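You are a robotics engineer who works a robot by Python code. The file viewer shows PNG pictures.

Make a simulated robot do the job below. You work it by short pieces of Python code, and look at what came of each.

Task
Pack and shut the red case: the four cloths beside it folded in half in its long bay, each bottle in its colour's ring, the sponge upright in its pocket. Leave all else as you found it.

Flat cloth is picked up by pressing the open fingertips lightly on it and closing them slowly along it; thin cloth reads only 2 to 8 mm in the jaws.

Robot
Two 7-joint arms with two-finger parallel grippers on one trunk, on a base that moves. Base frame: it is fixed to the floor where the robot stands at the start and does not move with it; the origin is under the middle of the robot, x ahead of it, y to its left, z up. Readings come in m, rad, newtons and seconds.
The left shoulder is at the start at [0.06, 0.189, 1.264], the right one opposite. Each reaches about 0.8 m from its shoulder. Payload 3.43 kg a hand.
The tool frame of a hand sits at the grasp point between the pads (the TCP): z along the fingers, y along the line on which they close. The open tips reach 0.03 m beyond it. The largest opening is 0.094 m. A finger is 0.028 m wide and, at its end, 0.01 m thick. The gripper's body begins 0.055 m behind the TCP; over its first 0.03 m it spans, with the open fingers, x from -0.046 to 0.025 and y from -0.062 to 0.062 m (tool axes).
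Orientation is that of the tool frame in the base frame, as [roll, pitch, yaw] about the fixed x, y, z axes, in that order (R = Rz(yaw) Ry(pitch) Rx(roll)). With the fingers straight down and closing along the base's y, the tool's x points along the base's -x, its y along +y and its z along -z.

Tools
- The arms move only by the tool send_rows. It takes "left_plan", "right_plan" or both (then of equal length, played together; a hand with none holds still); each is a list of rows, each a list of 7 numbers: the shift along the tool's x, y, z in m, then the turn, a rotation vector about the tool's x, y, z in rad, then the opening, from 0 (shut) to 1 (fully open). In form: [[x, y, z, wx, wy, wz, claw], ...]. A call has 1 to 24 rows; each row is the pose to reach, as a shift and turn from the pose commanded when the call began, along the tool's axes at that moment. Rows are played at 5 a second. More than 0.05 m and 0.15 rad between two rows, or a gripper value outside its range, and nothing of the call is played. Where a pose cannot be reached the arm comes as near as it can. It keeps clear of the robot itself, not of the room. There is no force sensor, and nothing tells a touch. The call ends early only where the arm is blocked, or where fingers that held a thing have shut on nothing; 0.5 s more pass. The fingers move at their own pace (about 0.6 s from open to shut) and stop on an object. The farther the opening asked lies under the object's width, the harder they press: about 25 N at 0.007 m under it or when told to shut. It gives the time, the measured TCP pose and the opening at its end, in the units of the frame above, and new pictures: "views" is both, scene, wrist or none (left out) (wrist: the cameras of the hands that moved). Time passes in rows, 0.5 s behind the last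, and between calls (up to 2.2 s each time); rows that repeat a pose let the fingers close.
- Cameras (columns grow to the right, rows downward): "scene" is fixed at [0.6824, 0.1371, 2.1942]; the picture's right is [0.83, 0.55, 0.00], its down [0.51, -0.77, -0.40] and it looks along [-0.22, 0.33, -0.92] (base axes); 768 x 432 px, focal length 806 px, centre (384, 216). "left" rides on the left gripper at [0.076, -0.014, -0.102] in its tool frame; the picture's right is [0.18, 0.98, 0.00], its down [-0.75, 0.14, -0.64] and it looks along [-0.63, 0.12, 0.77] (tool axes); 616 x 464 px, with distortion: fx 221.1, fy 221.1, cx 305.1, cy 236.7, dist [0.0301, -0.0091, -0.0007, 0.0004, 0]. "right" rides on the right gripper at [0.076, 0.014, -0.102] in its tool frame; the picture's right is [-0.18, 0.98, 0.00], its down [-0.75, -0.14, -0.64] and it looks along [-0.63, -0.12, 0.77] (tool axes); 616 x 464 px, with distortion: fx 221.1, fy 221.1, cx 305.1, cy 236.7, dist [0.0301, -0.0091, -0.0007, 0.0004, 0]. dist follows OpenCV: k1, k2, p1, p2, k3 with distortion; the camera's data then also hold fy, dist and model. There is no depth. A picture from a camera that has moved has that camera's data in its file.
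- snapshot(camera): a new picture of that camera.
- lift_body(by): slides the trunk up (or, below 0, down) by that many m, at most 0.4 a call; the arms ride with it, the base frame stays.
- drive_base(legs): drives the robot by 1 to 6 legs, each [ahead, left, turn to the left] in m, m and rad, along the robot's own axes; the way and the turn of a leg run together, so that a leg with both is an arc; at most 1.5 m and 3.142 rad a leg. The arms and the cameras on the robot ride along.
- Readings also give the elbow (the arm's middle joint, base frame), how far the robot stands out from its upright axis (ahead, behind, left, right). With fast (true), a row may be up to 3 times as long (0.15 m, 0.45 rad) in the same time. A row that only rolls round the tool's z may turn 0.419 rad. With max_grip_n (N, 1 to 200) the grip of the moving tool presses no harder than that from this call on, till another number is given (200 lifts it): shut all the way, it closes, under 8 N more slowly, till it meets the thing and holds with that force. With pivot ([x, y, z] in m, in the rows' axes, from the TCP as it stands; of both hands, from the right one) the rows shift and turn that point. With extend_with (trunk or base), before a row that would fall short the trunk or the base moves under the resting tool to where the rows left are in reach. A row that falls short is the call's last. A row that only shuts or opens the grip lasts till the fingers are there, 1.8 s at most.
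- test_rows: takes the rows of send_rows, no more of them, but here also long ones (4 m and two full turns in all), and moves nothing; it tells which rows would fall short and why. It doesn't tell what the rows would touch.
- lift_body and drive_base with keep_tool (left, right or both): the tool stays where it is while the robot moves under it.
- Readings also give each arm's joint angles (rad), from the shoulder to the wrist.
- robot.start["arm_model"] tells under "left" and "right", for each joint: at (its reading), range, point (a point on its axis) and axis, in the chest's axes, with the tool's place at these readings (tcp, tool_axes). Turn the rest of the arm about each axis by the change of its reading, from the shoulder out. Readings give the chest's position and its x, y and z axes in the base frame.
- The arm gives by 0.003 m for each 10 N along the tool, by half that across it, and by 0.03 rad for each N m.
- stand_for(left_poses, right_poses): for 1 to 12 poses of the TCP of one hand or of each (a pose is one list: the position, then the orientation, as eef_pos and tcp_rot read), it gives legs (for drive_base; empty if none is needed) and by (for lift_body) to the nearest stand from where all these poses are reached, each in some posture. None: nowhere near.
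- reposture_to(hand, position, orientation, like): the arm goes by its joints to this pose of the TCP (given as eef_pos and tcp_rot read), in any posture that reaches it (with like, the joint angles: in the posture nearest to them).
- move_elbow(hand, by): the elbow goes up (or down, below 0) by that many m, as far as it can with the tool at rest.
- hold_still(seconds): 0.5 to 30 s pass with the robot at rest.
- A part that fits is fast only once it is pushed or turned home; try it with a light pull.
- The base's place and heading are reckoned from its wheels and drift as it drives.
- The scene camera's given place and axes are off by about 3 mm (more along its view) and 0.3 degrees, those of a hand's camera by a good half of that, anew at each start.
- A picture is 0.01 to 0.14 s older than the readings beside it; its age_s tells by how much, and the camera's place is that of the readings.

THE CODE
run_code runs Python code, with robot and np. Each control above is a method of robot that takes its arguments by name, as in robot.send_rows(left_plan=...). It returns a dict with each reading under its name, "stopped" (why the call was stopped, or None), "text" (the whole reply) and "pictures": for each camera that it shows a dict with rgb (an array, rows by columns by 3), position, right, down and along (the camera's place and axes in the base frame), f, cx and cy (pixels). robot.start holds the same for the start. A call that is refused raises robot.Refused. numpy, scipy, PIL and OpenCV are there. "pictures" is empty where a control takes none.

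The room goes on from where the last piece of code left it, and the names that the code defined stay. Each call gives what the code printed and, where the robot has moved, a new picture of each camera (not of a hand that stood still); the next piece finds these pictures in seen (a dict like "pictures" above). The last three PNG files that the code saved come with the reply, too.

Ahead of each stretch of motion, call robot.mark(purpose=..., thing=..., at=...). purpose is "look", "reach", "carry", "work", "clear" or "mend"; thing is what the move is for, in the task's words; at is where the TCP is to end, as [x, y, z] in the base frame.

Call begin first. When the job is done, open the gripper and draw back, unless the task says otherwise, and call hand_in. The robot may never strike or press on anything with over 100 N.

Request:
begin()

```text
The code runs in /workdir/runs/start0.
clock: 0.0
left_eef_pos: [0.2811, 0.3597, 1.2056]
left_tcp_rot: [-3.136, 0.0, -3.137]
left_width: 0.0939
left_joint angles: [0.66, -0.059, 0.267, 2.114, 0.005, 0.824, -0.66]
left_elbow: [0.1049, 0.2241, 1.5709]
right_eef_pos: [0.349, 0.0419, 1.2185]
right_tcp_rot: [-3.141, 0.004, -3.141]
right_width: 0.0939
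right_joint angles: [-0.674, 0.218, 0.171, 1.799, -0.002, 0.949, 0.675]
right_elbow: [0.1589, -0.1101, 1.5529]
trunk travel left (down, up): [-0.836, 0.154]
robot x, y, heading: [0.0045, 0.0013, 0.001]
stands out: [0.4, 0.23, 0.43, 0.28]
chest position: [0.001, 0.0011, 1.2635]
chest axes: [[1.0, 0.0, -0.0007], [0.0, 1.0, -0.001], [0.0007, 0.001, 1.0]]
at 0 s; pictures: scene, right, left
```

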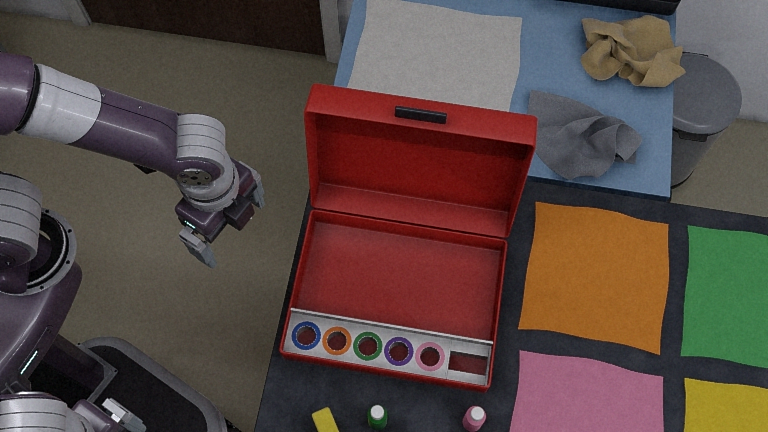

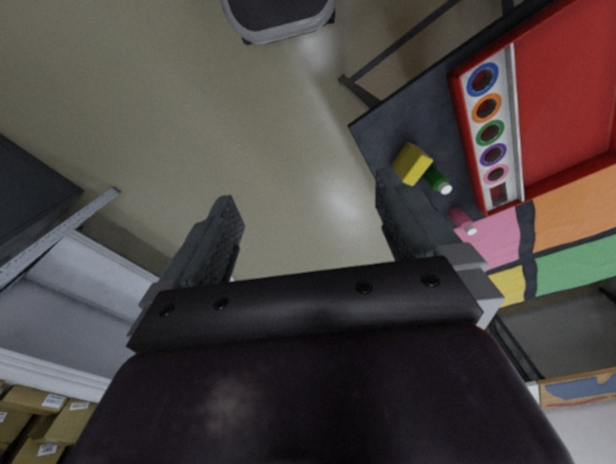

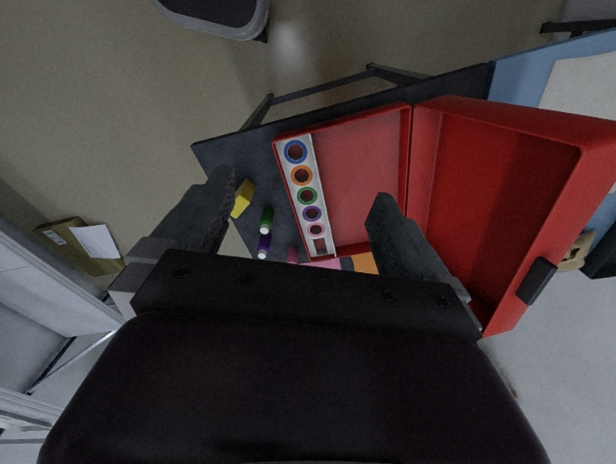

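```python
import pprint
s=robot.start
print(s.keys())
for k,v in s.items():
    if k not in('pictures','text'): print(k, v)
for c,p in s['pictures'].items():
    print(c,{k:v for k,v in p.items() if k!='rgb'})
from PIL import Image
for c,k in (('scene',2),('left',3),('right',3)):
    im=Image.fromarray(s['pictures'][c]['rgb']); im.resize((im.width*k,im.height*k),Image.LANCZOS).save(c+'.png')
```

```text
dict_keys(['stopped', 'text', 'clock', 'left_eef_pos', 'left_tcp_rot', 'left_width', 'left_joint angles', 'left_elbow', 'right_eef_pos', 'right_tcp_rot', 'right_width', 'right_joint angles', 'right_elbow', 'trunk travel left (down, up)', 'robot x, y, heading', 'stands out', 'chest position', 'chest axes', 'pictures', 'arm_model'])
stopped None
clock 0.0
left_eef_pos [0.2811, 0.3597, 1.2056]
left_tcp_rot [-3.136, 0.0, -3.137]
left_width 0.0939
left_joint angles [0.66, -0.059, 0.267, 2.114, 0.005, 0.824, -0.66]
left_elbow [0.1049, 0.2241, 1.5709]
right_eef_pos [0.349, 0.0419, 1.2185]
right_tcp_rot [-3.141, 0.004, -3.141]
right_width 0.0939
right_joint angles [-0.674, 0.218, 0.171, 1.799, -0.002, 0.949, 0.675]
right_elbow [0.1589, -0.1101, 1.5529]
trunk travel left (down, up) [-0.836, 0.154]
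robot x, y, heading [0.0045, 0.0013, 0.001]
stands out [0.4, 0.23, 0.43, 0.28]
chest position [0.001, 0.0011, 1.2635]
chest axes [[1.0, 0.0, -0.0007], [0.0, 1.0, -0.001], [0.0007, 0.001, 1.0]]
arm_model {'left': {'at': [0.65991, -0.05986, 0.26634, 2.11447, 0.00576, 0.82327, -0.65904], 'range': [[-2.25147, 2.25147], [-0.31416, 2.70526], [-0.45379, 1.65806], [0.03491, 2.56563], [-2.86234, 2.86234], [-2.00713, 0.95993], [-3.00197, 3.00197]], 'point': [[0.0592, 0.1877, -0.0994], [0.0591, 0.1876, 0.0006], [0.0515, 0.1816, 0.1591], [0.1039, 0.2222, 0.3075], [0.1726, 0.2756, 0.2739], [0.279, 0.3582, 0.1487], [0.2791, 0.3579, 0.0787]], 'axis': [[-0.0007, -0.001, 1.0], [-0.6131, 0.79, 0.0003], [-0.6131, 0.79, 0.0003], [-0.6131, 0.79, 0.0003], [-0.5786, -0.4492, 0.6808], [-0.6162, 0.7876, -0.0039], [-0.0014, 0.0039, 1.0]], 'slides': [False, False, False, False, False, False, False], 'tcp': [0.2793, 0.3574, -0.0563], 'tool_axes': [[-1.0, -0.0048, -0.0014], [-0.0048, 1.0, -0.0039], [0.0014, -0.0039, -1.0]]}, 'right': {'at': [-0.67352, 0.21869, 0.17034, 1.79926, -0.00227, 0.94876, 0.67562], 'range': [[-2.25147, 2.25147], [-0.31416, 2.70526], [-0.45379, 1.65806], [0.03491, 2.56563], [-2.86234, 2.86234], [-2.00713, 0.95993], [-3.00197, 3.00197]], 'point': [[0.0592, -0.19, -0.0997], [0.0591, -0.1901, 0.0003], [0.0859, -0.1687, 0.1553], [0.1579, -0.1113, 0.2891], [0.2288, -0.0547, 0.2674], [0.3461, 0.0389, 0.1611], [0.3465, 0.0391, 0.0911]], 'axis': [[0.0007, 0.001, -1.0], [-0.6237, 0.7816, 0.0003], [-0.6237, 0.7816, 0.0003], [-0.6237, 0.7816, 0.0003], [0.6377, 0.5091, -0.5781], [-0.6247, 0.7808, -0.0015], [0.0054, 0.0024, -1.0]], 'slides': [False, False, False, False, False, False, False], 'tcp': [0.3472, 0.0394, -0.0439], 'tool_axes': [[-1.0, 0.0008, -0.0054], [0.0008, 1.0, 0.0024], [0.0054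, 0.0024, -1.0]]}}
scene {'position': array([0.6824, 0.1371, 2.1942]), 'right': array([0.8335, 0.5525, 0.    ]), 'down': array([ 0.5073, -0.7654, -0.396 ]), 'along': array([-0.2188,  0.3301, -0.9182]), 'f': 806.1, 'cx': 384.0, 'cy': 216.0, 'age_s': 0.119}
right {'position': array([0.2734, 0.056 , 1.32  ]), 'right': array([1.848e-01, 9.828e-01, 4.000e-04]), 'down': array([ 0.7509, -0.1415,  0.6451]), 'along': array([ 0.634 , -0.119 , -0.7641]), 'f': 221.1, 'cx': 305.1, 'cy': 236.7, 'fy': 221.1, 'dist': array([ 0.0301, -0.0091, -0.0007,  0.0004,  0.    ]), 'model': 'radial', 'age_s': 0.111}
left {'position': array([0.2055, 0.3454, 1.3076]), 'right': array([-0.1891,  0.982 , -0.0066]), 'down': array([0.7528, 0.1493, 0.641 ]), 'along': array([ 0.6304,  0.1163, -0.7674]), 'f': 221.1, 'cx': 305.1, 'cy': 236.7, 'fy': 221.1, 'dist': array([ 0.0301, -0.0091, -0.0007,  0.0004,  0.    ]), 'model': 'radial', 'age_s': 0.115}
at 0 s; pictures: scene.png, left.png, right.png
```

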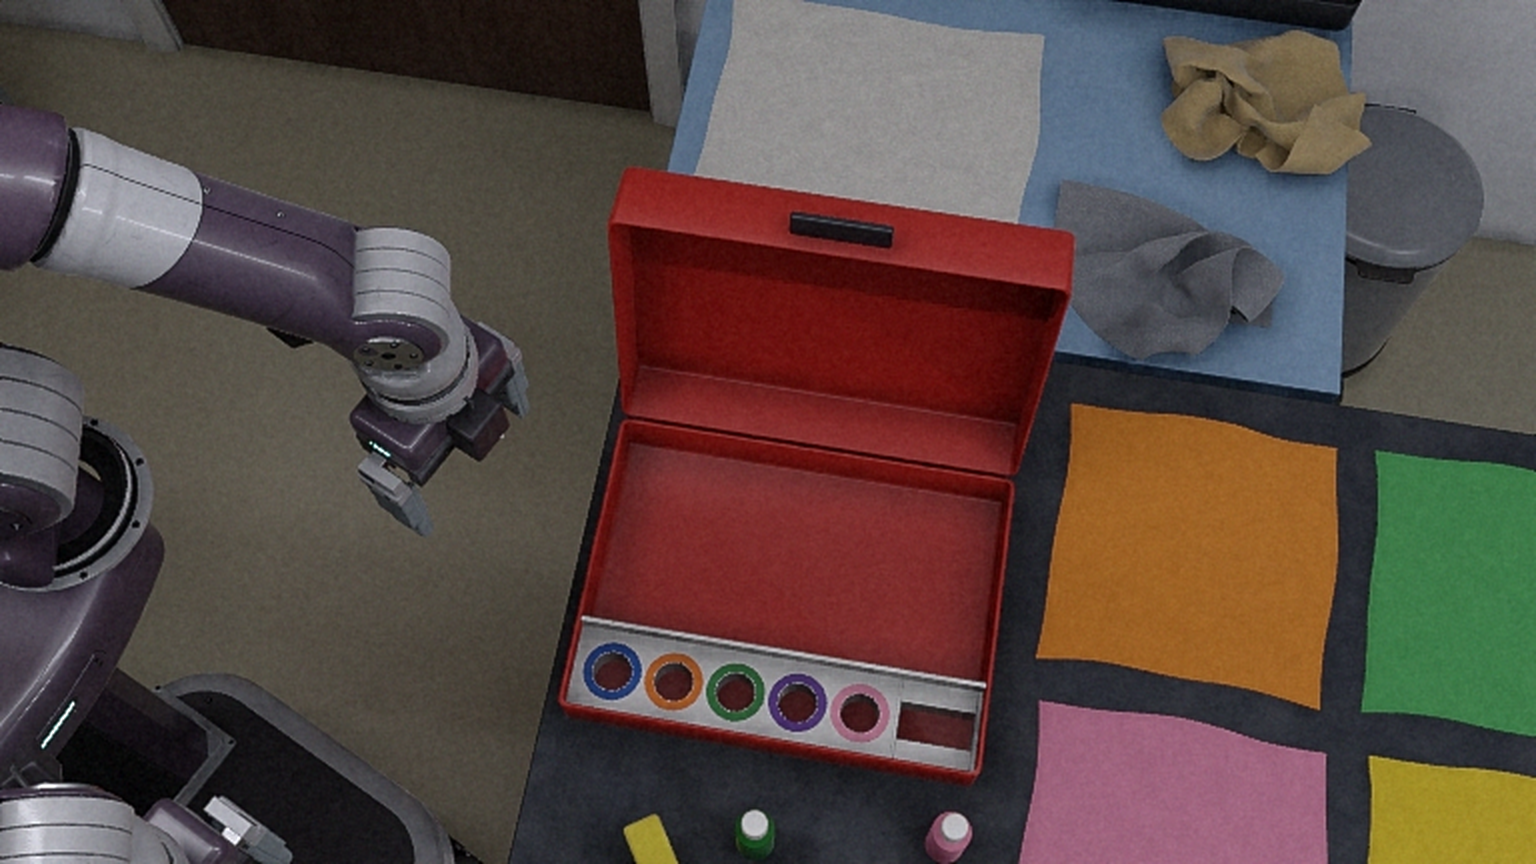

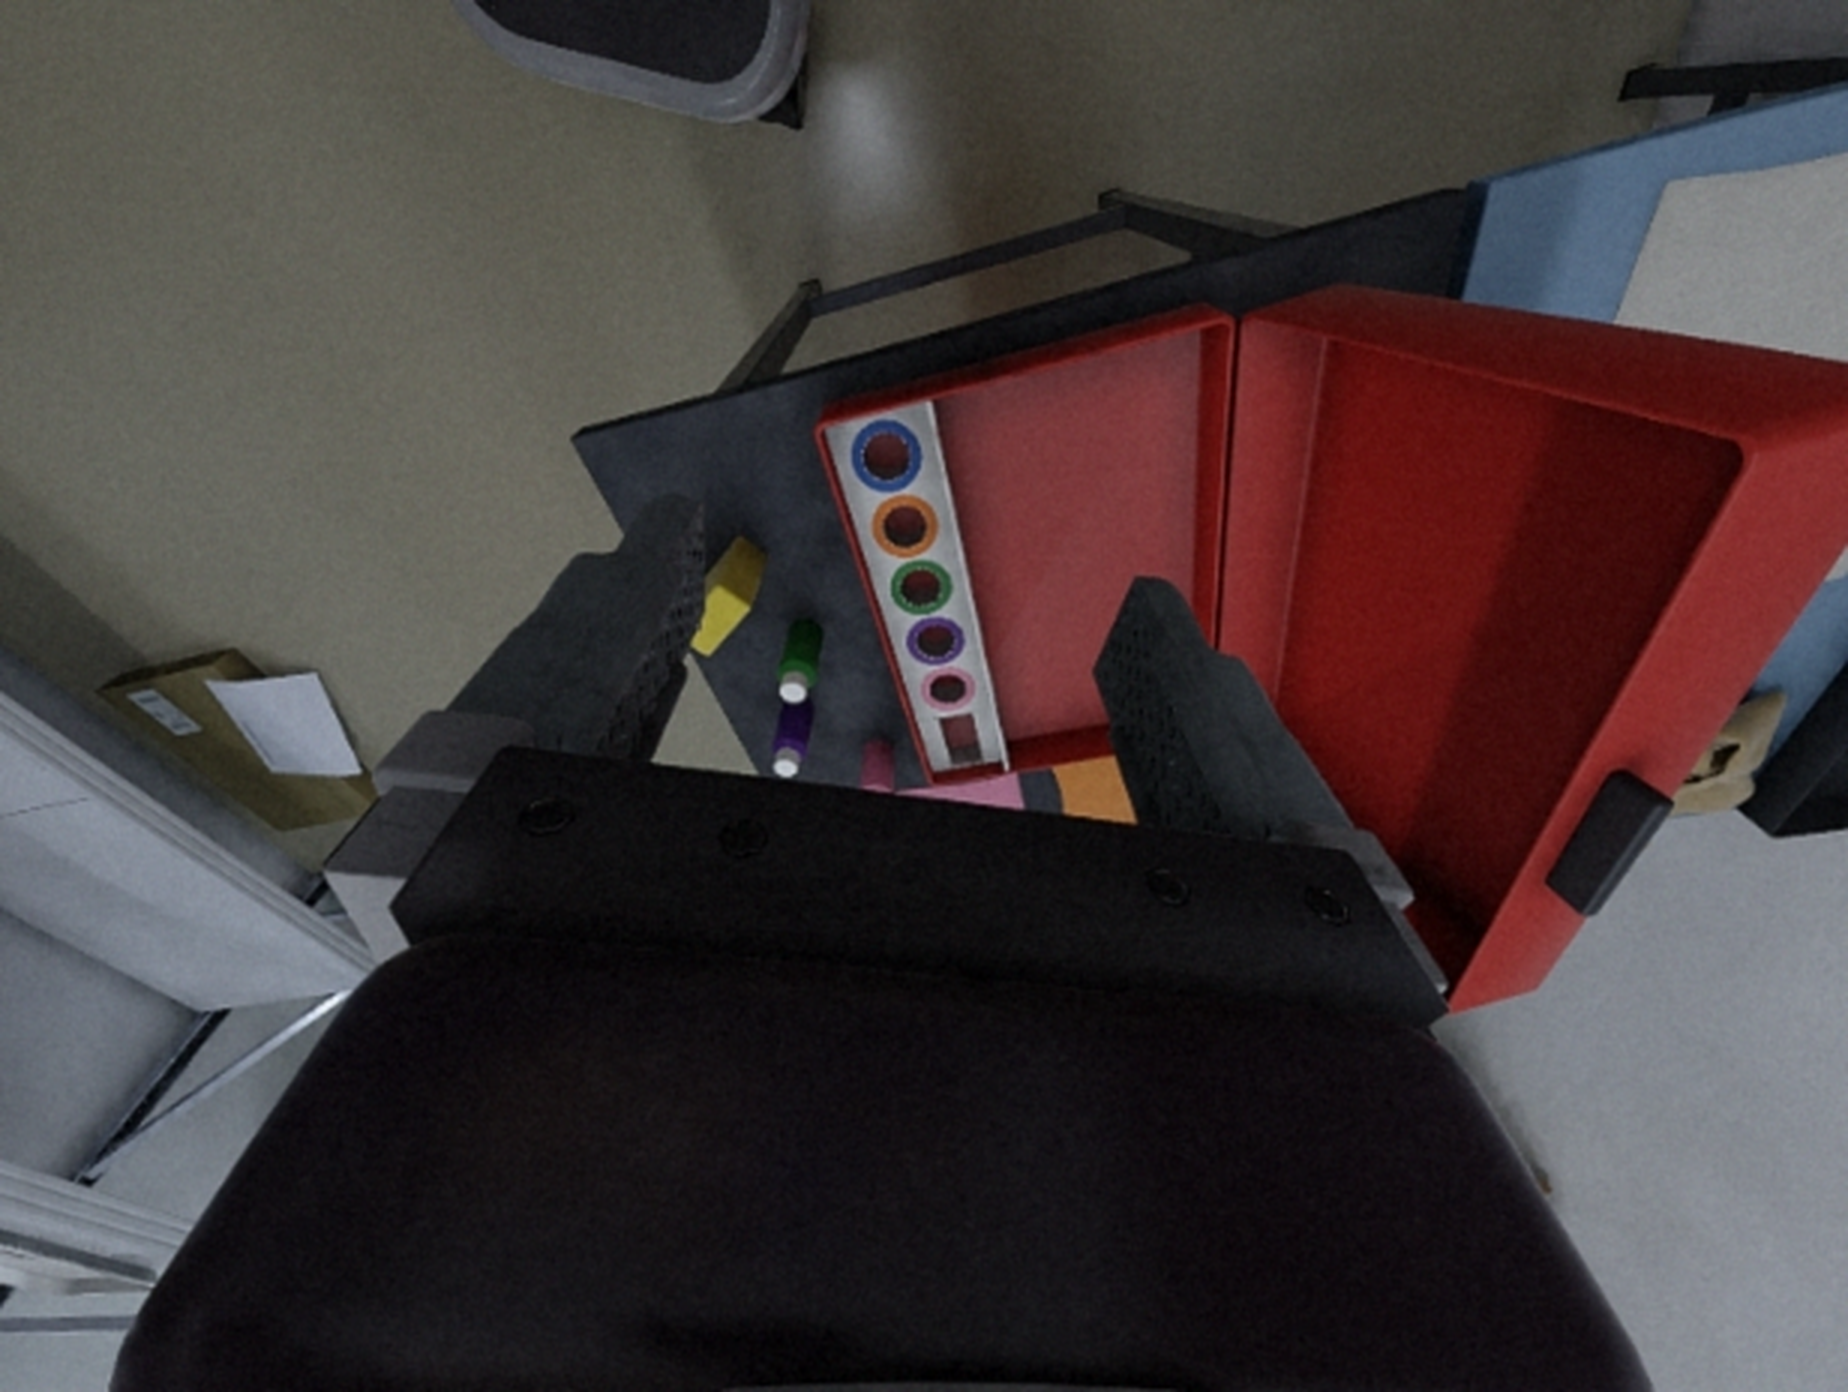

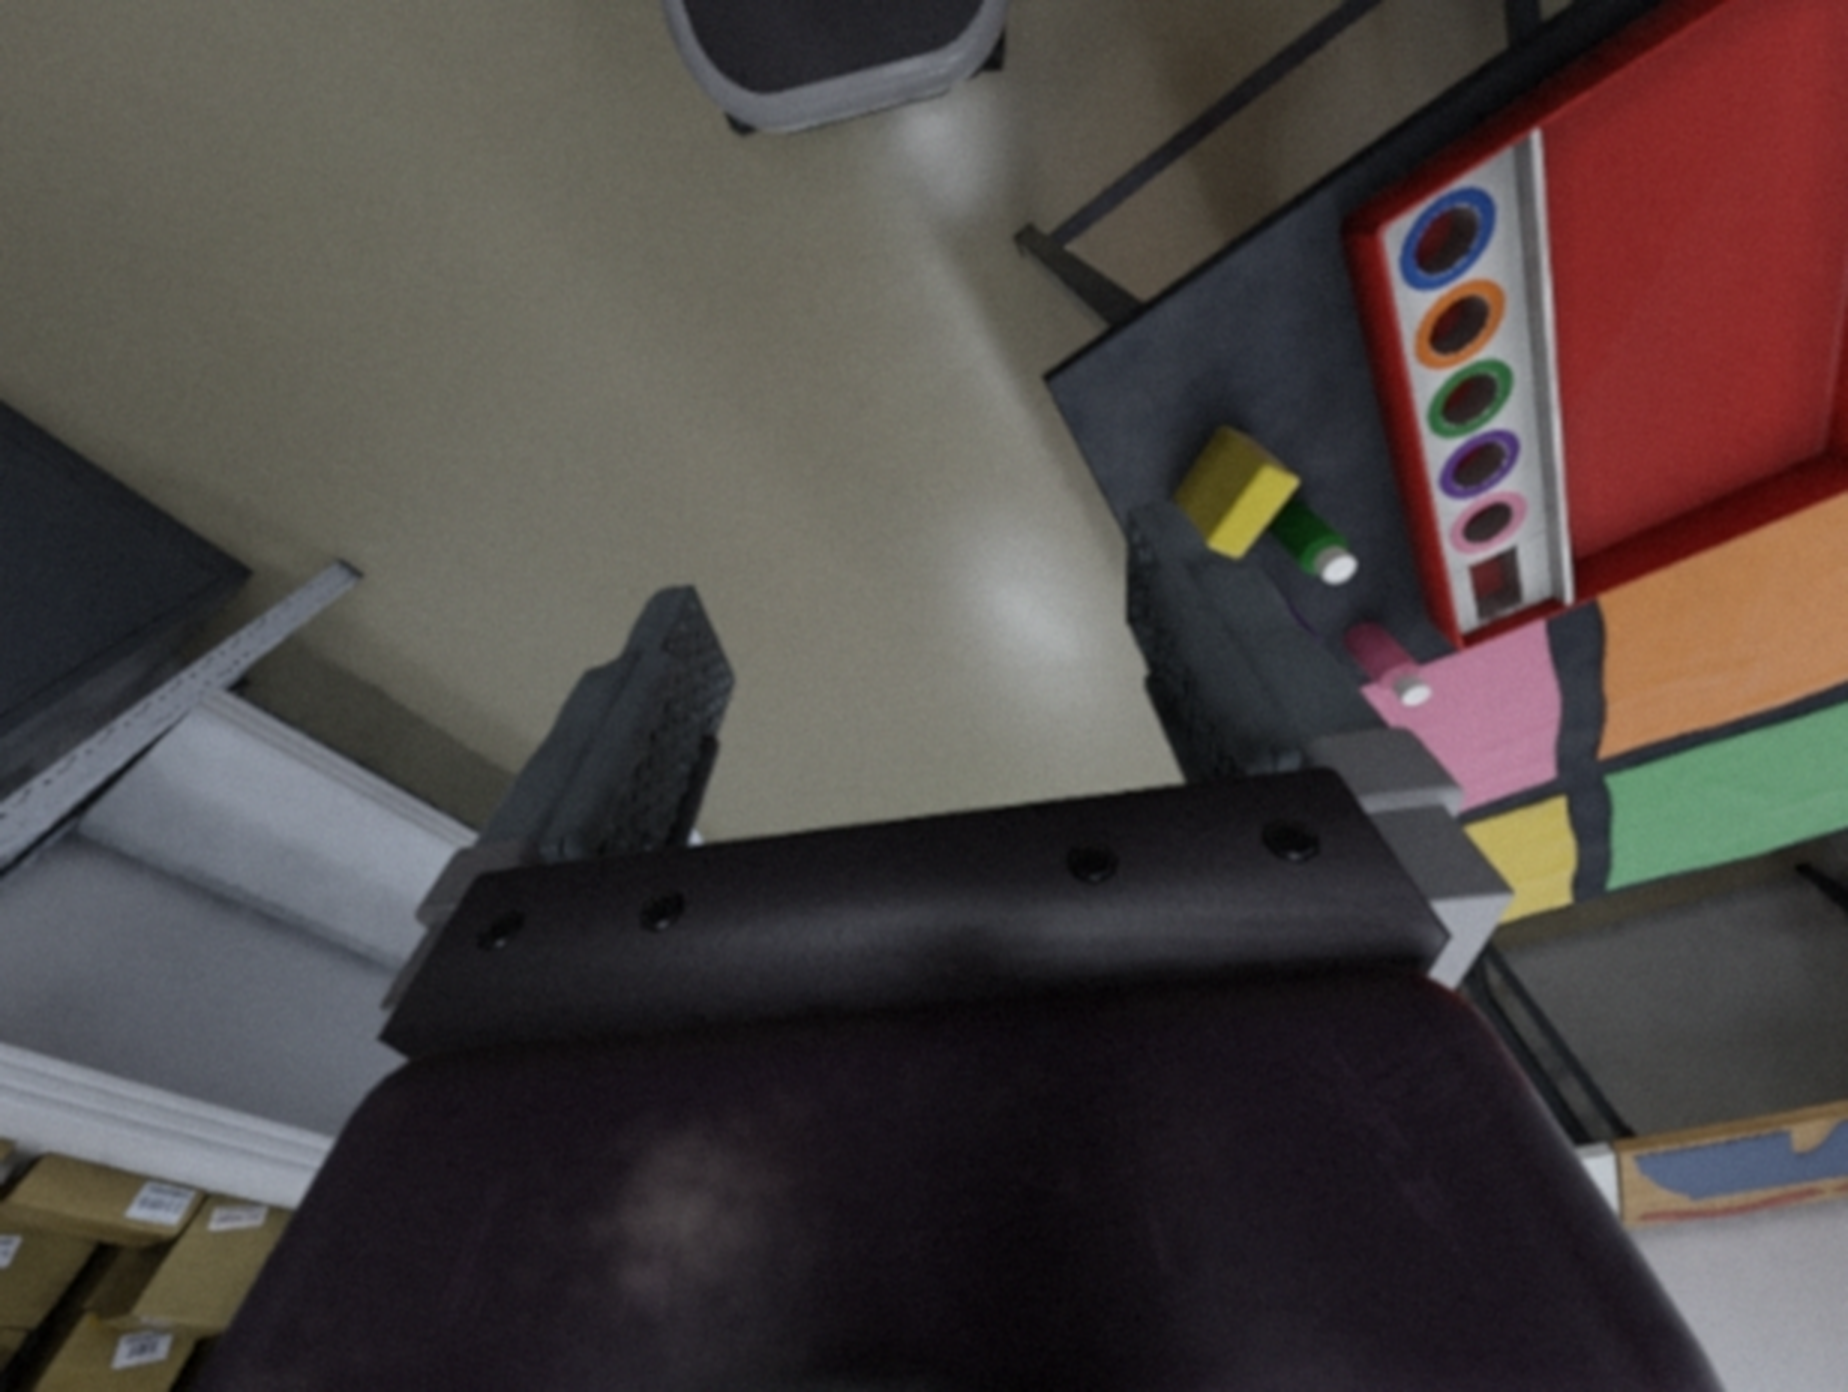

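```python
import cv2
from scipy.spatial.transform import Rotation as Rot
np.set_printoptions(precision=4,suppress=True,linewidth=160)
def ray(p,u,v):
    if 'dist' in p and p['dist'] is not None:
        K=np.array([[p['f'],0,p['cx']],[0,p.get('fy',p['f']),p['cy']],[0,0,1.]])
        x,y=cv2.undistortPointsIter(np.array([[[u,v]]],float),K,np.array(p['dist'],float),None,None,(3,100,1e-9))[0,0]
    else:
        x=(u-p['cx'])/p['f']; y=(v-p['cy'])/p['f']
    d=np.array(p['along'])+x*np.array(p['right'])+y*np.array(p['down'])
    return np.array(p['position'],float),d/np.linalg.norm(d)
def onz(p,u,v,z):
    o,d=ray(p,u,v); return o+d*(z-o[2])/d[2]
def proj(p,X):
    X=np.atleast_2d(np.array(X,float))-np.array(p['position'])
    c=np.stack([X@p['right'],X@p['down'],X@p['along']],1)
    x=c[:,0]/c[:,2]; y=c[:,1]/c[:,2]
    if 'dist' in p and p['dist'] is not None:
        k1,k2,p1,p2,k3=p['dist']; r2=x*x+y*y
        f=1+k1*r2+k2*r2**2+k3*r2**3
        x,y=x*f+2*p1*x*y+p2*(r2+2*x*x), y*f+p1*(r2+2*y*y)+2*p2*x*y
    return np.stack([x*p['f']+p['cx'],y*p.get('fy',p['f'])+p['cy']],1).squeeze()
def tri(obs):
    A=np.zeros((3,3));b=np.zeros(3);rs=[ray(*o) for o in obs]
    for o,d in rs:
        M=np.eye(3)-np.outer(d,d);A+=M;b+=M@o
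    X=np.linalg.solve(A,b)
    return X,[round(float(np.linalg.norm(np.cross(X-o,d))),4) for o,d in rs]
S0,L0,R0=[s['pictures'][c] for c in('scene','left','right')]
def sc(p,u,v,k): return (p,(u+.5)/k-.5,(v+.5)/k-.5)
pts={'blue':[(612,671),(886,456),(1447,238)],'orange':[(674,681),(905,526),(1460,324)],'green':[(735,692),(921,588),(1470,398)],'purple':[(797,702),(935,640),(1479,464)],'pink':[(859,712),(947,689),(1488,523)],
'gcap':[(755,825),(793,687),(1338,567)],'pcap':[(955,827),None,(1414,693)],'tablecorner':[None,(574,437),(1046,378)],'orangeNL':[(1038,658),(1055,768),(1597,600)],'orangeNR':[(1319,709),None,(1601,760)],'pinkFL':[(1040,702),(1018,773),(1546,620)],'pinkFR':[(1326,753),None,(1557,777)],'greenNL':[(1363,711),None,(1606,773)],
'lidfrontL':[(611,220),(1745,445),None],'lidtopL':[(628,168),None,None],'lidfrontR':[(1070,290),(1450,1010),None],'lidtopR':[(1074,235),(1537,987),None],'hingeL':[(624,420),(1237,318),None],'caseNL':[(561,706),(817,430),(1372,232)],'caseNR':[(979,776),(931,783),(1461,641)],'spongeA':[(657,815),(752,604),(1299,482)]}
for n,l in pts.items():
    obs=[sc(p,*uv,k) for p,uv,k in zip((S0,L0,R0),l,(2,3,3)) if uv]
    if len(obs)>1: print(n,*tri(obs))
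```

```text
blue [0.3717 0.3569 0.8359] [0.0073, 0.0054, 0.0045]
orange [0.4211 0.3795 0.8346] [0.0072, 0.0058, 0.0046]
green [0.4702 0.4011 0.8339] [0.0068, 0.0052, 0.0042]
purple [0.5193 0.4233 0.8323] [0.0071, 0.006, 0.0049]
pink [0.5686 0.4449 0.8334] [0.0073, 0.006, 0.005]
gcap [0.5513 0.3108 0.8865] [0.0056, 0.0056, 0.0048]
pcap [0.6871 0.3989 0.888 ] [0.0047, 0.0047]
tablecorner [0.4149 0.124  0.798 ] [0.0009, 0.0009]
orangeNL [0.6741 0.5822 0.8067] [0.0056, 0.0064, 0.0097]
orangeNR [0.8998 0.6791 0.806 ] [0.0041, 0.0041]
pinkFL [0.6936 0.5501 0.802 ] [0.0049, 0.0069, 0.0076]
pinkFR [0.9222 0.6479 0.8039] [0.0044, 0.0044]
greenNL [0.9336 0.703  0.7973] [0.0032, 0.0032]
lidfrontL [0.2232 0.6103 1.0967] [0.0065, 0.0065]
lidfrontR [0.5506 0.7548 1.1009] [0.0027, 0.0027]
lidtopR [0.5284 0.8045 1.0916] [0.0029, 0.0029]
hingeL [0.2453 0.5541 0.8419] [0.0063, 0.0063]
caseNL [0.3577 0.307  0.8503] [0.0066, 0.0029, 0.0052]
caseNR [0.6801 0.454  0.841 ] [0.0058, 0.0054, 0.0005]
spongeA [0.4817 0.2745 0.8842] [0.0054, 0.0053, 0.0059]
at 0 s; pictures: none, as the robot has not moved
```

```python
from PIL import ImageDraw
TH=np.radians(23.9)
E1=np.array([np.cos(TH),np.sin(TH),0]);E2=np.array([-np.sin(TH),np.cos(TH),0]);EZ=np.array([0,0,1.])
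def W(a,b,z=0): return a*E1+b*E2+z*EZ
def T(X): X=np.array(X); return np.array([X@E1,X@E2,X[2]])
def ortho(p,z,a0,a1,b0,b1,res=0.001,grid=0.05,name=None):
    a=np.arange(a0,a1,res);b=np.arange(b1,b0,-res);A,B=np.meshgrid(a,b)
    X=A[...,None]*E1+B[...,None]*E2+z*EZ
    Xf=X.reshape(-1,3);uv=proj(p,Xf)
    dep=(Xf-p['position'])@p['along']; lat=np.linalg.norm(np.cross(Xf-p['position'],p['along']),axis=1)
    uv[(dep<=0)|(lat>2.1*dep)]=-10
    uv=uv.reshape(*A.shape,2).astype(np.float32)
    im=Image.fromarray(cv2.remap(p['rgb'],uv[...,0],uv[...,1],cv2.INTER_CUBIC))
    if grid:
        d=ImageDraw.Draw(im,'RGBA')
        for g in np.arange(np.ceil(a0/grid)*grid,a1,grid):
            x=(g-a0)/res;d.line([x,0,x,im.height],fill=(255,255,255,60));d.text((x+2,2),'%.2f'%g,fill=(255,255,0))
        for g in np.arange(np.ceil(b0/grid)*grid,b1,grid):
            y=(b1-g)/res;d.line([0,y,im.width,y],fill=(255,255,255,60));d.text((2,y+2),'%.2f'%g,fill=(255,255,0))
    if name: im.save(name)
    return im
ortho(S0,0.80,0.3,1.5,-0.1,0.9,name='a.png')
ortho(R0,0.0,-0.8,2.6,-2,1.2,0.003,0.2,name='b.png')
ortho(R0,0.80,0.3,1.7,-0.2,0.7,name='c.png')
print(T([0.4149,0.124,0.798]))
```

```text
[ 0.4296 -0.0547  0.798 ]
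at 0 s; pictures: a.png, b.png, c.png
```

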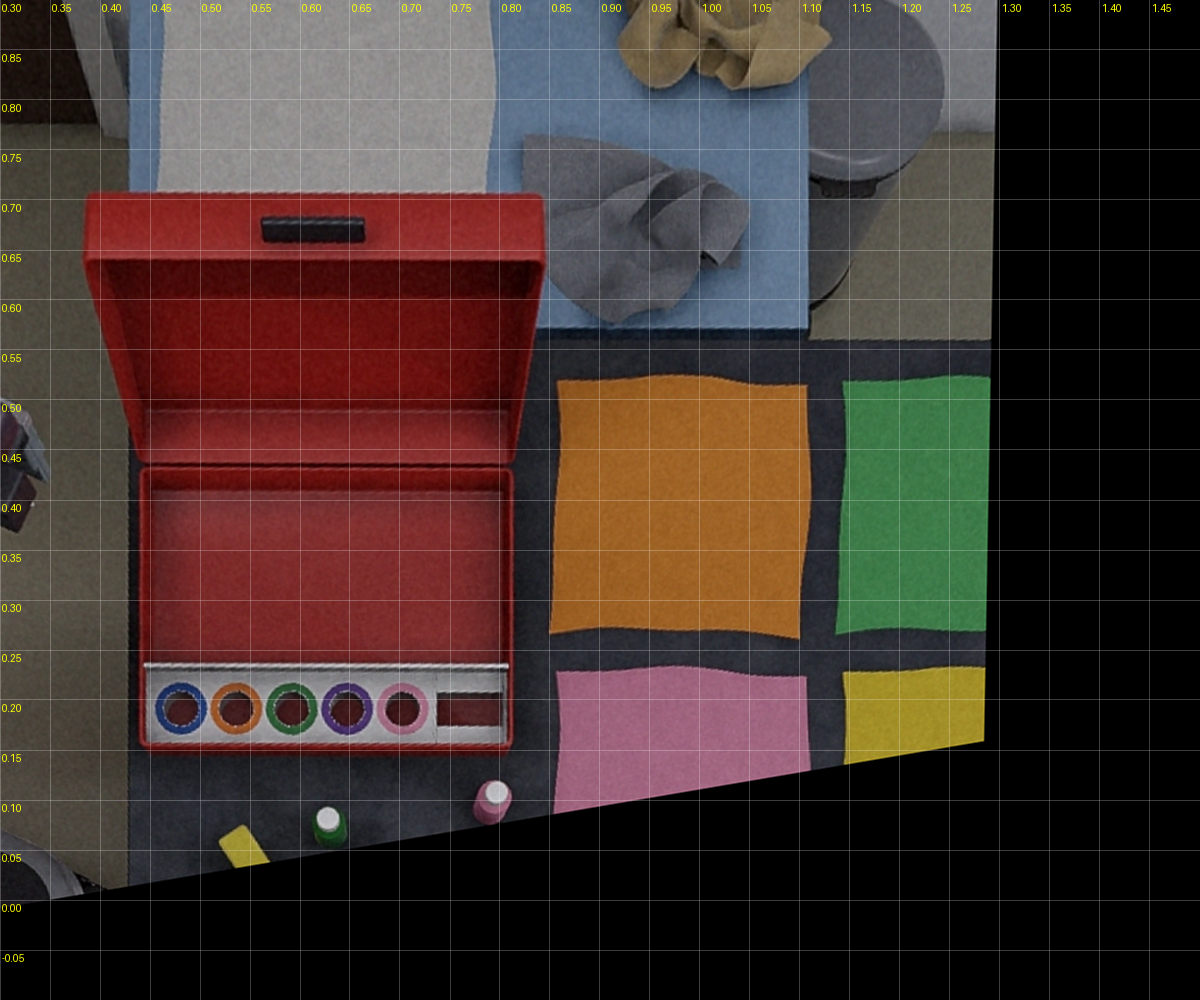

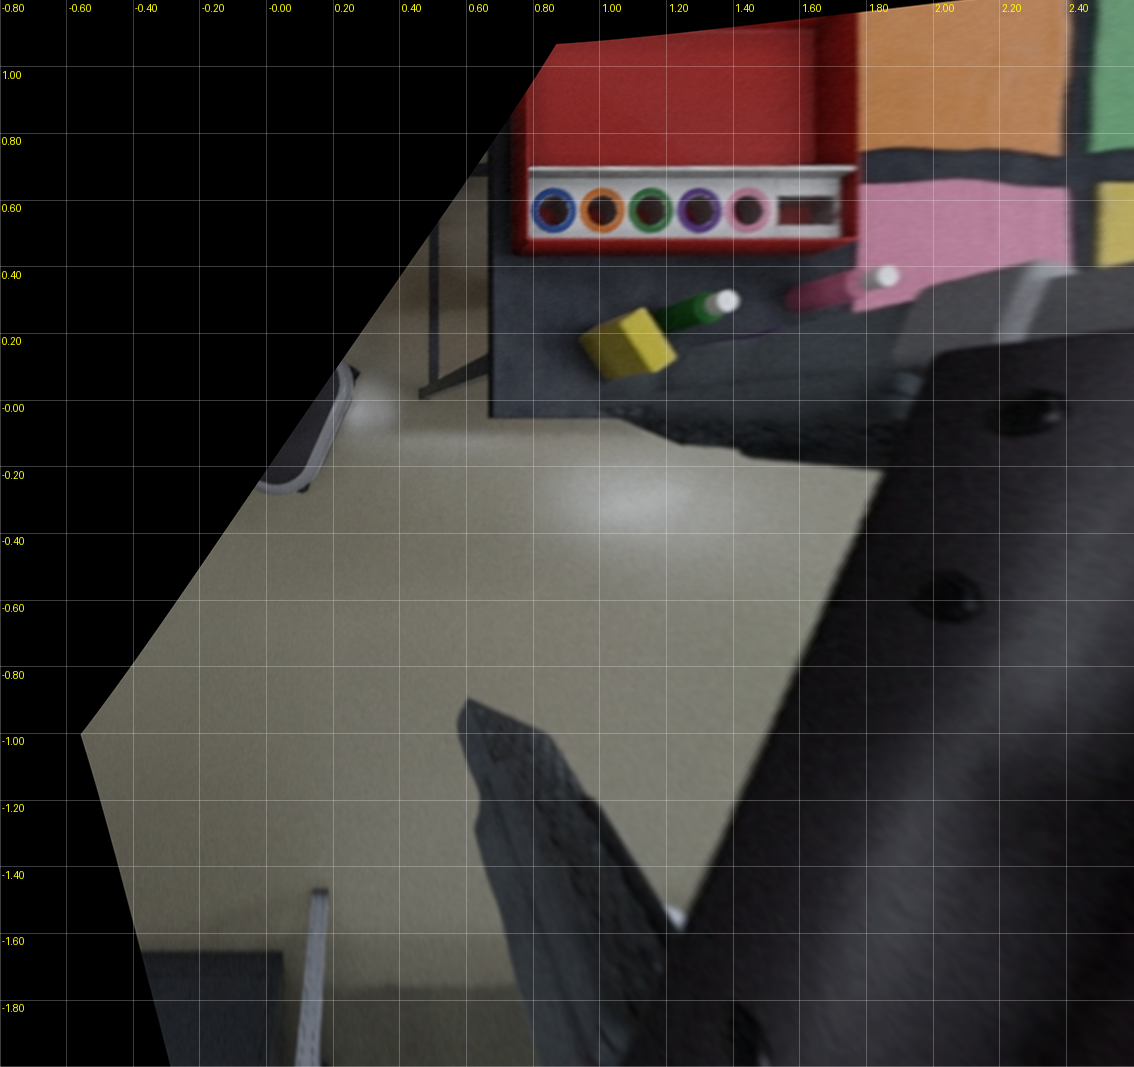

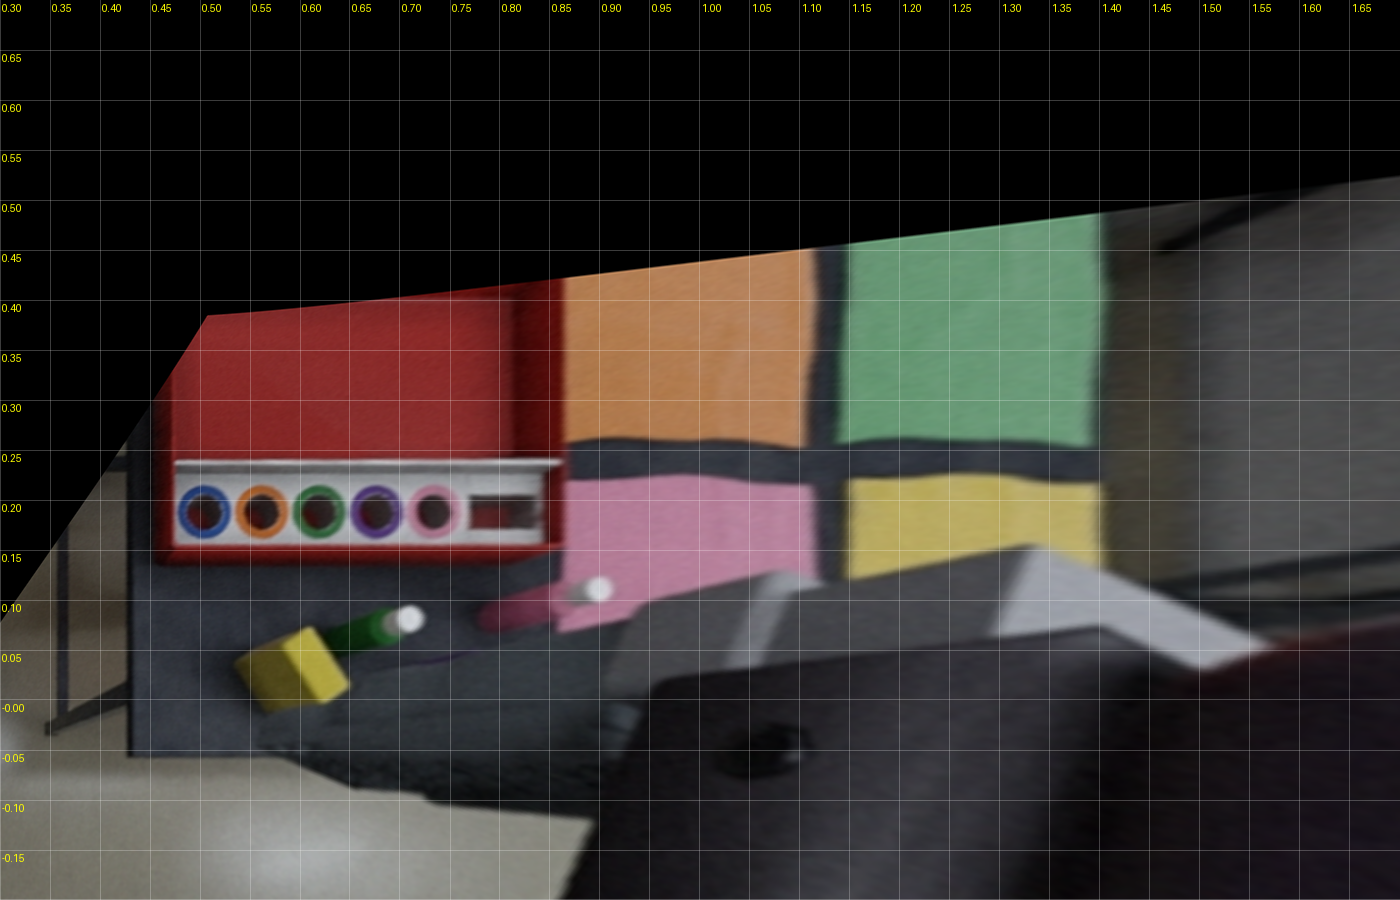

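```python
for n,(p,u,v) in {'L footfront1':(L0,800,283),'L footfront2':(L0,820,281),'L back':(L0,1100,193),'L back2':(L0,1120,190),'R foot1':(R0,1015,237),'R foot2':(R0,1029,224),'R foot3':(R0,1024,254)}.items():
    print(n,T(onz(*sc(p,u,v,3),0)))
print('base wheel',tri([sc(L0,800,127,3),sc(R0,1001,68,3)]))
im=Image.fromarray(S0['rgb']).crop((0,130,300,432)).resize((1200,1208),Image.LANCZOS)
im=Image.fromarray((255*(np.array(im)/255)**0.6).astype(np.uint8))
d=ImageDraw.Draw(im)
for z,c in ((0.2,'red'),(0.8,'yellow'),(1.0,'cyan'),(1.26,'white')):
    for h in (0.1,):
        q=proj(S0,[[h,h,z],[h,-h,z],[-h,-h,z],[-h,h,z],[h,h,z]])
        d.line([((u+.5)*4,(v-130+.5)*4) for u,v in q],fill=c)
im.save('a.png')
```

```text
L footfront1 [ 0.4472 -0.0019  0.    ]
L footfront2 [0.4519 0.0313 0.    ]
L back [0.4419 0.4868 0.    ]
L back2 [0.4454 0.5167 0.    ]
R foot1 [0.4583 0.0059 0.    ]
R foot2 [0.4563 0.0323 0.    ]
R foot3 [0.4863 0.0072 0.    ]
base wheel (array([0.2207, 0.1784, 0.0907]), [0.0034, 0.0034])
at 0 s; pictures: a.png
```

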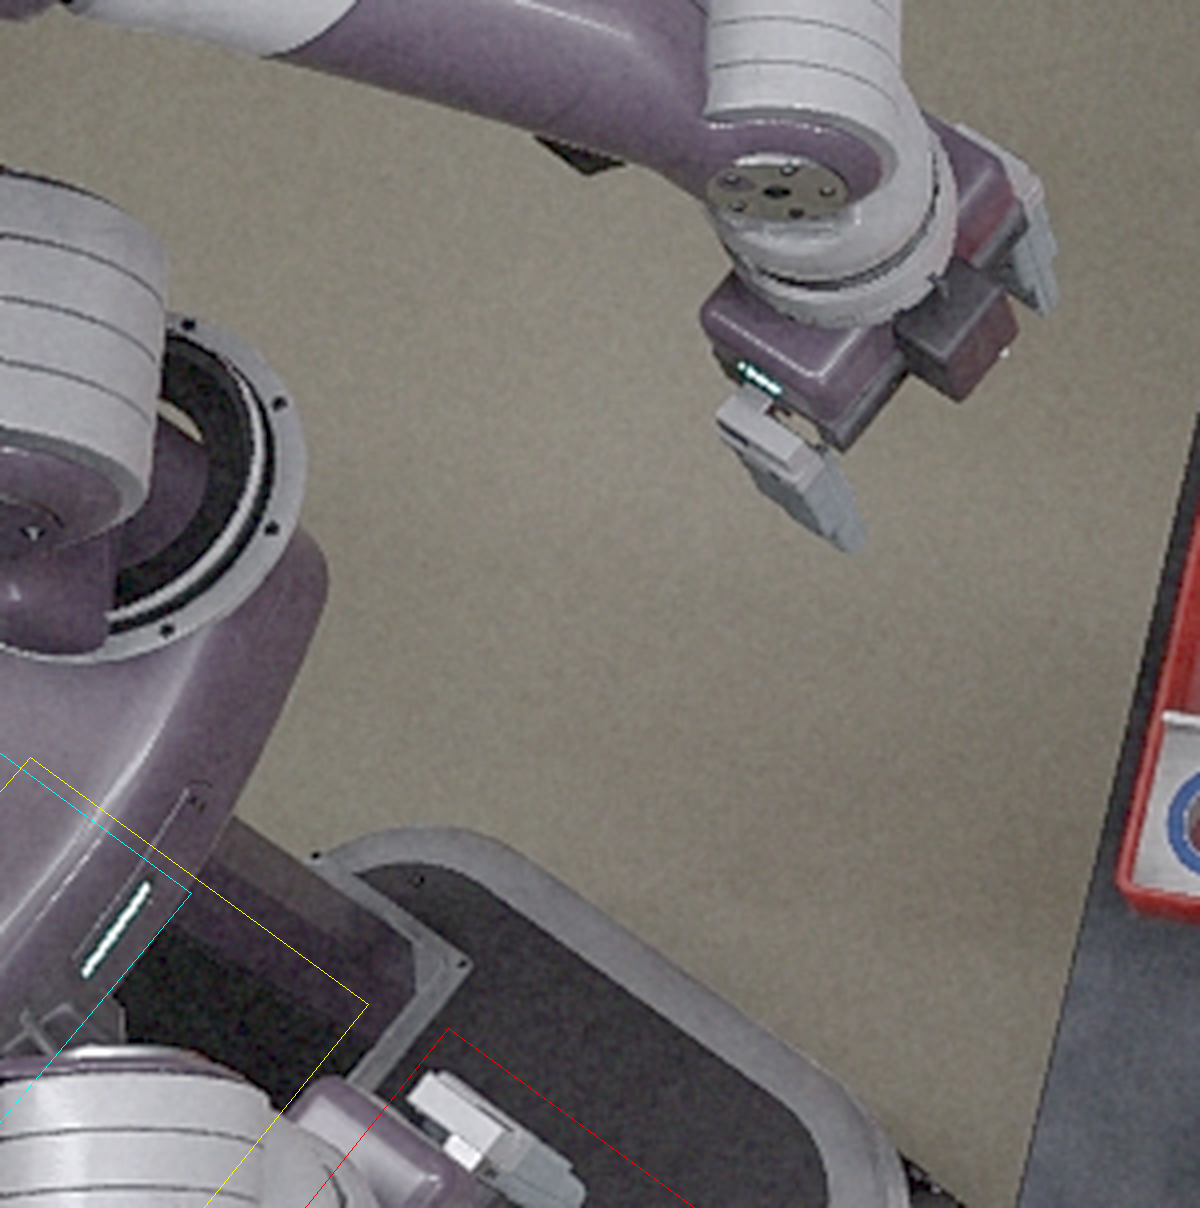

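```python
for z in (0.2,0.25,0.3):
    print(z,onz(S0,116.5,371,z),onz(S0,78.5,343.5,z),onz(S0,226,430,z))
for z in (1.05,1.1,1.15): print('chest',z,onz(S0,30,362,z),onz(S0,81,275,z),onz(S0,50,345,z))
AM=s['arm_model']
def fk(side,q):
    m=AM[side];Tm=np.eye(4);pts=[]
    for i in range(7):
        a=np.array(m['axis'][i]);a=a/np.linalg.norm(a);p=np.array(m['point'][i])
        pts.append(Tm[:3,:3]@p+Tm[:3,3])
        Rm=Rot.from_rotvec(a*(q[i]-m['at'][i])).as_matrix()
        M=np.eye(4);M[:3,:3]=Rm;M[:3,3]=p-Rm@p;Tm=Tm@M
    return Tm[:3,:3]@np.array(m['tcp'])+Tm[:3,3],Tm[:3,:3]@np.array(m['tool_axes']).T,np.array(pts)
from scipy.optimize import least_squares
def ik(side,p,Rm,q0=None):
    m=AM[side];rg=np.array(m['range']);q0=np.clip(np.array(m['at'] if q0 is None else q0,float),rg[:,0]+.021,rg[:,1]-.021)
    def f(q):
        P,Q,_=fk(side,q);return np.r_[P-p,0.2*Rot.from_matrix(Q@Rm.T).as_rotvec(),2e-4*(q-q0)]
    r=least_squares(f,q0,bounds=(rg[:,0]+.02,rg[:,1]-.02));return r.x,np.linalg.norm(r.fun[:6])
def Rdown(yaw): return Rot.from_euler('xyz',[np.pi,0,yaw]).as_matrix()
def chk(st,side,a,b,z,yaw,zc=1.2635):
    h=st[2];d=np.array([a-st[0],b-st[1]]);p=np.array([d[0]*np.cos(h)+d[1]*np.sin(h),-d[0]*np.sin(h)+d[1]*np.cos(h),z-zc])
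    q,e=ik(side,p,Rdown(yaw));return np.round(q,2),round(e,4)
st=(0.85,-0.15,np.pi/2)
for n,(a,b,z) in {'pink':(.98,.105,.83),'pinkup':(.98,.105,1.06),'orange':(.98,.392,.83),'orup':(.98,.392,1.04),'yellow':(1.265,.105,.83),'bayfar':(.645,.375,.97),'bayhi':(.645,.33,1.06),'baynear':(.645,.26,.85)}.items():
    print(n,chk(st,'left',a-.1,b,z,np.pi/2),chk(st,'right',a+.1,b,z,-np.pi/2))
def arc(p0,p1):
    dth=p1[2]-p0[2];d=np.array(p1[:2])-np.array(p0[:2]);c,sn=np.cos(p0[2]),np.sin(p0[2]);d=np.array([c*d[0]+sn*d[1],-sn*d[0]+c*d[1]])
    if abs(dth)<1e-6:return [d[0],d[1],0.]
    V=np.array([[np.sin(dth),-(1-np.cos(dth))],[1-np.cos(dth),np.sin(dth)]])/dth
    v=np.linalg.solve(V,d);return [float(v[0]),float(v[1]),float(dth)]
def roll(p0,leg,n=200):
    p=np.array(p0,float);out=[]
    for i in range(n):
        h=p[2]+leg[2]/n/2;p+=np.array([leg[0]*np.cos(h)-leg[1]*np.sin(h),leg[0]*np.sin(h)+leg[1]*np.cos(h),leg[2]])/n;out.append(p.copy())
    return np.array(out)
p0=(0.0046,-0.0006,-TH+0.001);leg=arc(p0,st);path=roll(p0,leg);print(leg,path[-1])
def clear(path,pt,hx=(-.23,.23),hy=.225):
    d=np.array(pt)-path[:,:2];x=d[:,0]*np.cos(path[:,2])+d[:,1]*np.sin(path[:,2]);y=-d[:,0]*np.sin(path[:,2])+d[:,1]*np.cos(path[:,2])
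    return np.hypot(np.maximum(0,np.maximum(x-hx[1],hx[0]-x)),np.maximum(0,abs(y)-hy)).min()
print([clear(path,pt) for pt in((.447,0),(.487,0),(.487,.03))],clear(path,(.43,-.055),(-.23,-.05),.12))
```

```text
0.2 [-0.1155  0.1363  0.2   ] [-0.2416  0.1364  0.2   ] [0.2001 0.1734 0.2   ]
0.25 [-0.0955  0.1363  0.25  ] [-0.2184  0.1364  0.25  ] [0.2122 0.1725 0.25  ]
0.3 [-0.0755  0.1363  0.3   ] [-0.1952  0.1364  0.3   ] [0.2243 0.1716 0.3   ]
chest 1.05 [0.1126 0.078  1.05  ] [0.0845 0.2173 1.05  ] [0.1194 0.1123 1.05  ]
chest 1.1 [0.1375 0.0806 1.1   ] [0.1106 0.2138 1.1   ] [0.144  0.1133 1.1   ]
chest 1.15 [0.1624 0.0831 1.15  ] [0.1367 0.2103 1.15  ] [0.1686 0.1144 1.15  ]
pink (array([-0.84,  0.95,  0.7 ,  1.58, -0.01, -0.1 , -0.72]), np.float64(0.0)) (array([ 0.2 ,  0.84,  0.97,  1.7 ,  0.  , -0.37, -1.78]), np.float64(0.0))
pinkup (array([-0.84,  0.18,  0.61,  1.99,  0.  ,  0.35, -0.74]), np.float64(0.0)) (array([ 0.2 ,  0.  ,  0.65,  2.33, -0.01,  0.15, -1.76]), np.float64(0.0))
orange (array([-0.42,  1.67, -0.02,  0.71,  0.  ,  0.79, -1.15]), np.float64(0.0)) (array([ 0.08,  1.45,  0.12,  1.04, -0.  ,  0.54, -1.65]), np.float64(0.0))
orup (array([-0.42,  1.  ,  0.17,  1.05,  0.  ,  0.92, -1.15]), np.float64(0.0)) (array([ 0.08,  0.89,  0.11,  1.4 , -0.  ,  0.74, -1.65]), np.float64(0.0))
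yellow (array([-1.2 ,  1.76, -0.09,  0.59,  0.  ,  0.87, -0.37]), np.float64(0.0)) (array([ 1.03,  1.1 ,  0.5 ,  1.37, -0.01,  0.17, -2.59]), np.float64(0.0))
bayfar (array([ 0.25,  0.99,  0.23,  1.3 ,  0.  ,  0.63, -1.82]), np.float64(0.0)) (array([-0.56,  1.3 ,  0.03,  0.89, -0.  ,  0.92, -1.01]), np.float64(0.0))
bayhi (array([ 0.27,  0.65,  0.28,  1.55,  0.  ,  0.66, -1.84]), np.float64(0.0)) (array([-0.61,  0.95,  0.07,  1.24, -0.  ,  0.88, -0.96]), np.float64(0.0))
baynear (array([ 0.32,  1.07,  0.43,  1.52,  0.  ,  0.13, -1.9 ]), np.float64(0.0)) (array([-0.7 ,  1.29,  0.21,  1.21, -0.  ,  0.43, -0.87]), np.float64(0.0))
[0.7431979426455635, -0.6954856110801373, 1.9869300180215412] [ 0.85   -0.15    1.5708]
[np.float64(0.0), np.float64(0.0), np.float64(0.020988416043535154)] 0.21474325114392645
at 0 s; pictures: none, as the robot has not moved
```

```python
for st1 in [(0.85,-0.35,np.pi/2),(0.85,-0.42,np.pi/2),(0.85,-0.5,np.pi/2)]:
    leg=arc(p0,st1);path=roll(p0,leg);print(leg,[round(clear(path,pt),3) for pt in((.447,0),(.487,0),(.447,.03))],clear(path,(.43,-.055),(-.23,-.05),.12))
for mid in [(0.3,-0.45,0.3),(0.35,-0.45,0.5),(0.4,-0.45,0.7)]:
    st1=(0.85,-0.36,np.pi/2)
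    l1=arc(p0,mid);l2=arc(mid,st1);path=np.r_[roll(p0,l1),roll(mid,l2)];print(l1,l2,[round(clear(path,pt),3) for pt in((.447,0),(.487,0),(.447,.03))],path[:,1].min())
```

```text
[0.613777091277234, -0.8941786128822913, 1.9869300180215412] [np.float64(0.098), np.float64(0.122), np.float64(0.118)] 0.34380000315820164
[0.5684797932983187, -0.9637211635130452, 1.9869300180215412] [np.float64(0.128), np.float64(0.162), np.float64(0.14)] 0.3804073533979927
[0.5167114527509871, -1.0431983642339069, 1.9869300180215412] [np.float64(0.152), np.float64(0.191), np.float64(0.154)] 0.41299380041043554
[0.327945677152167, -0.44085963546641516, 0.7161336912266447] [0.42701800557083275, -0.4167248168078952, 1.2707963267948965] [np.float64(0.101), np.float64(0.135), np.float64(0.114)] -0.5015909552478212
[0.3379522450024874, -0.4800986172759295, 0.9161336912266447] [0.34893058920397774, -0.4031003181011934, 1.0707963267948966] [np.float64(0.103), np.float64(0.135), np.float64(0.118)] -0.4814452196753167
[0.3455101867596212, -0.527785136569361, 1.1161336912266446] [0.2801688292167185, -0.3820124437335632, 0.8707963267948966] [np.float64(0.11), np.float64(0.139), np.float64(0.127)] -0.4653351553258714
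at 0 s; pictures: none, as the robot has not moved
```

```python
st1=(0.85,-0.42,np.pi/2)
robot.mark(purpose="reach",thing="pink cloth",at=list(map(float,W(0.49,-0.14,1.2))))
r=robot.drive_base(legs=[arc(p0,st1)])
print(r['text'])
```

```text
clock: 5.9
left_eef_pos: [0.5052, 0.0513, 1.2054]
left_tcp_rot: [-3.135, 0.0, -1.104]
left_width: 0.0939
left_joint angles: [0.66, -0.059, 0.265, 2.114, 0.007, 0.826, -0.66]
left_elbow: [0.7049, -0.0451, 1.5712]
right_eef_pos: [0.7599, 0.2535, 1.2188]
right_tcp_rot: [-3.14, 0.004, -1.11]
right_width: 0.0939
right_joint angles: [-0.674, 0.218, 0.169, 1.798, -0.002, 0.951, 0.675]
right_elbow: [0.98, 0.152, 1.5529]
trunk travel left (down, up): [-0.836, 0.154]
robot x, y, heading: [0.9521, -0.0399, 2.033]
stands out: [0.4, 0.24, 0.43, 0.28]
chest position: [0.951, -0.0403, 1.2634]
chest axes: [[-0.445, 0.8955, -0.0001], [-0.8955, -0.445, -0.0015], [-0.0014, -0.0006, 1.0]]
cut short: leg 1
at 6 s; pictures: scene, right, left
```

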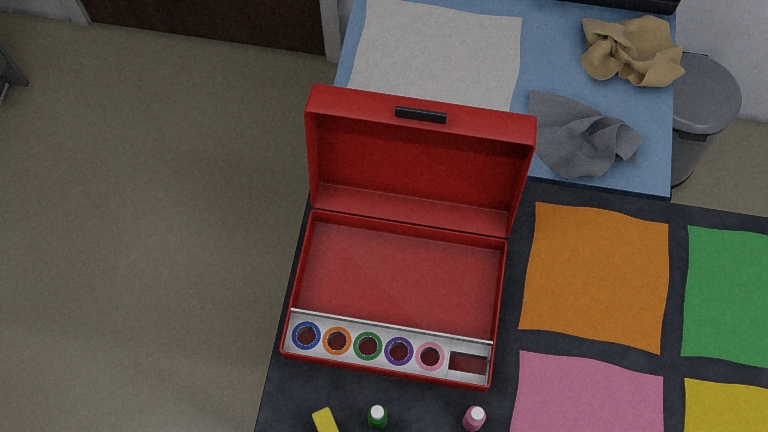

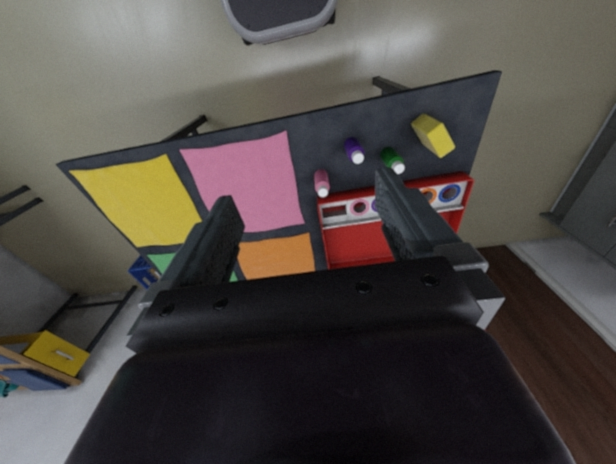

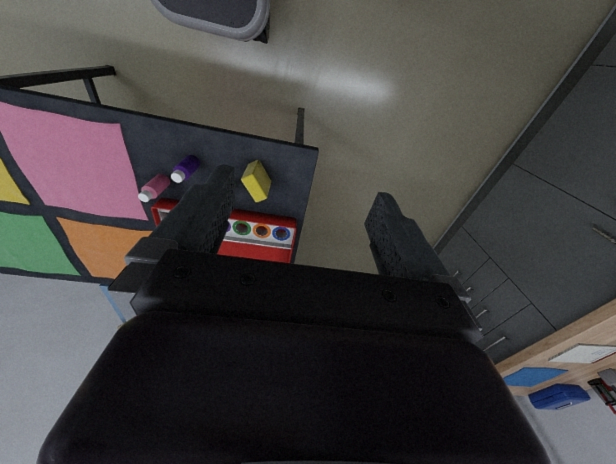

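```python
print(r['stopped'],[k for k in r if k not in s]); print({k:r[k] for k in r if k not in s})
S1,L1,R1=[seen[c] for c in('scene','left','right')]
ortho(R1,0.80,0.3,1.6,-0.2,0.6,name='a.png')
ortho(L1,0.80,0.3,1.6,-0.2,0.6,name='b.png')
A=ortho(R1,0.0,0.2,1.8,-0.6,0.3,0.002,0.1);B=ortho(L1,0.0,0.2,1.8,-0.6,0.3,0.002,0.1)
Image.fromarray(np.r_[np.array(A),np.array(B)]).save('c.png')
```

```text
None ['cut short']
{'cut short': 'leg 1'}
at 6 s; pictures: a.png, b.png, c.png
```

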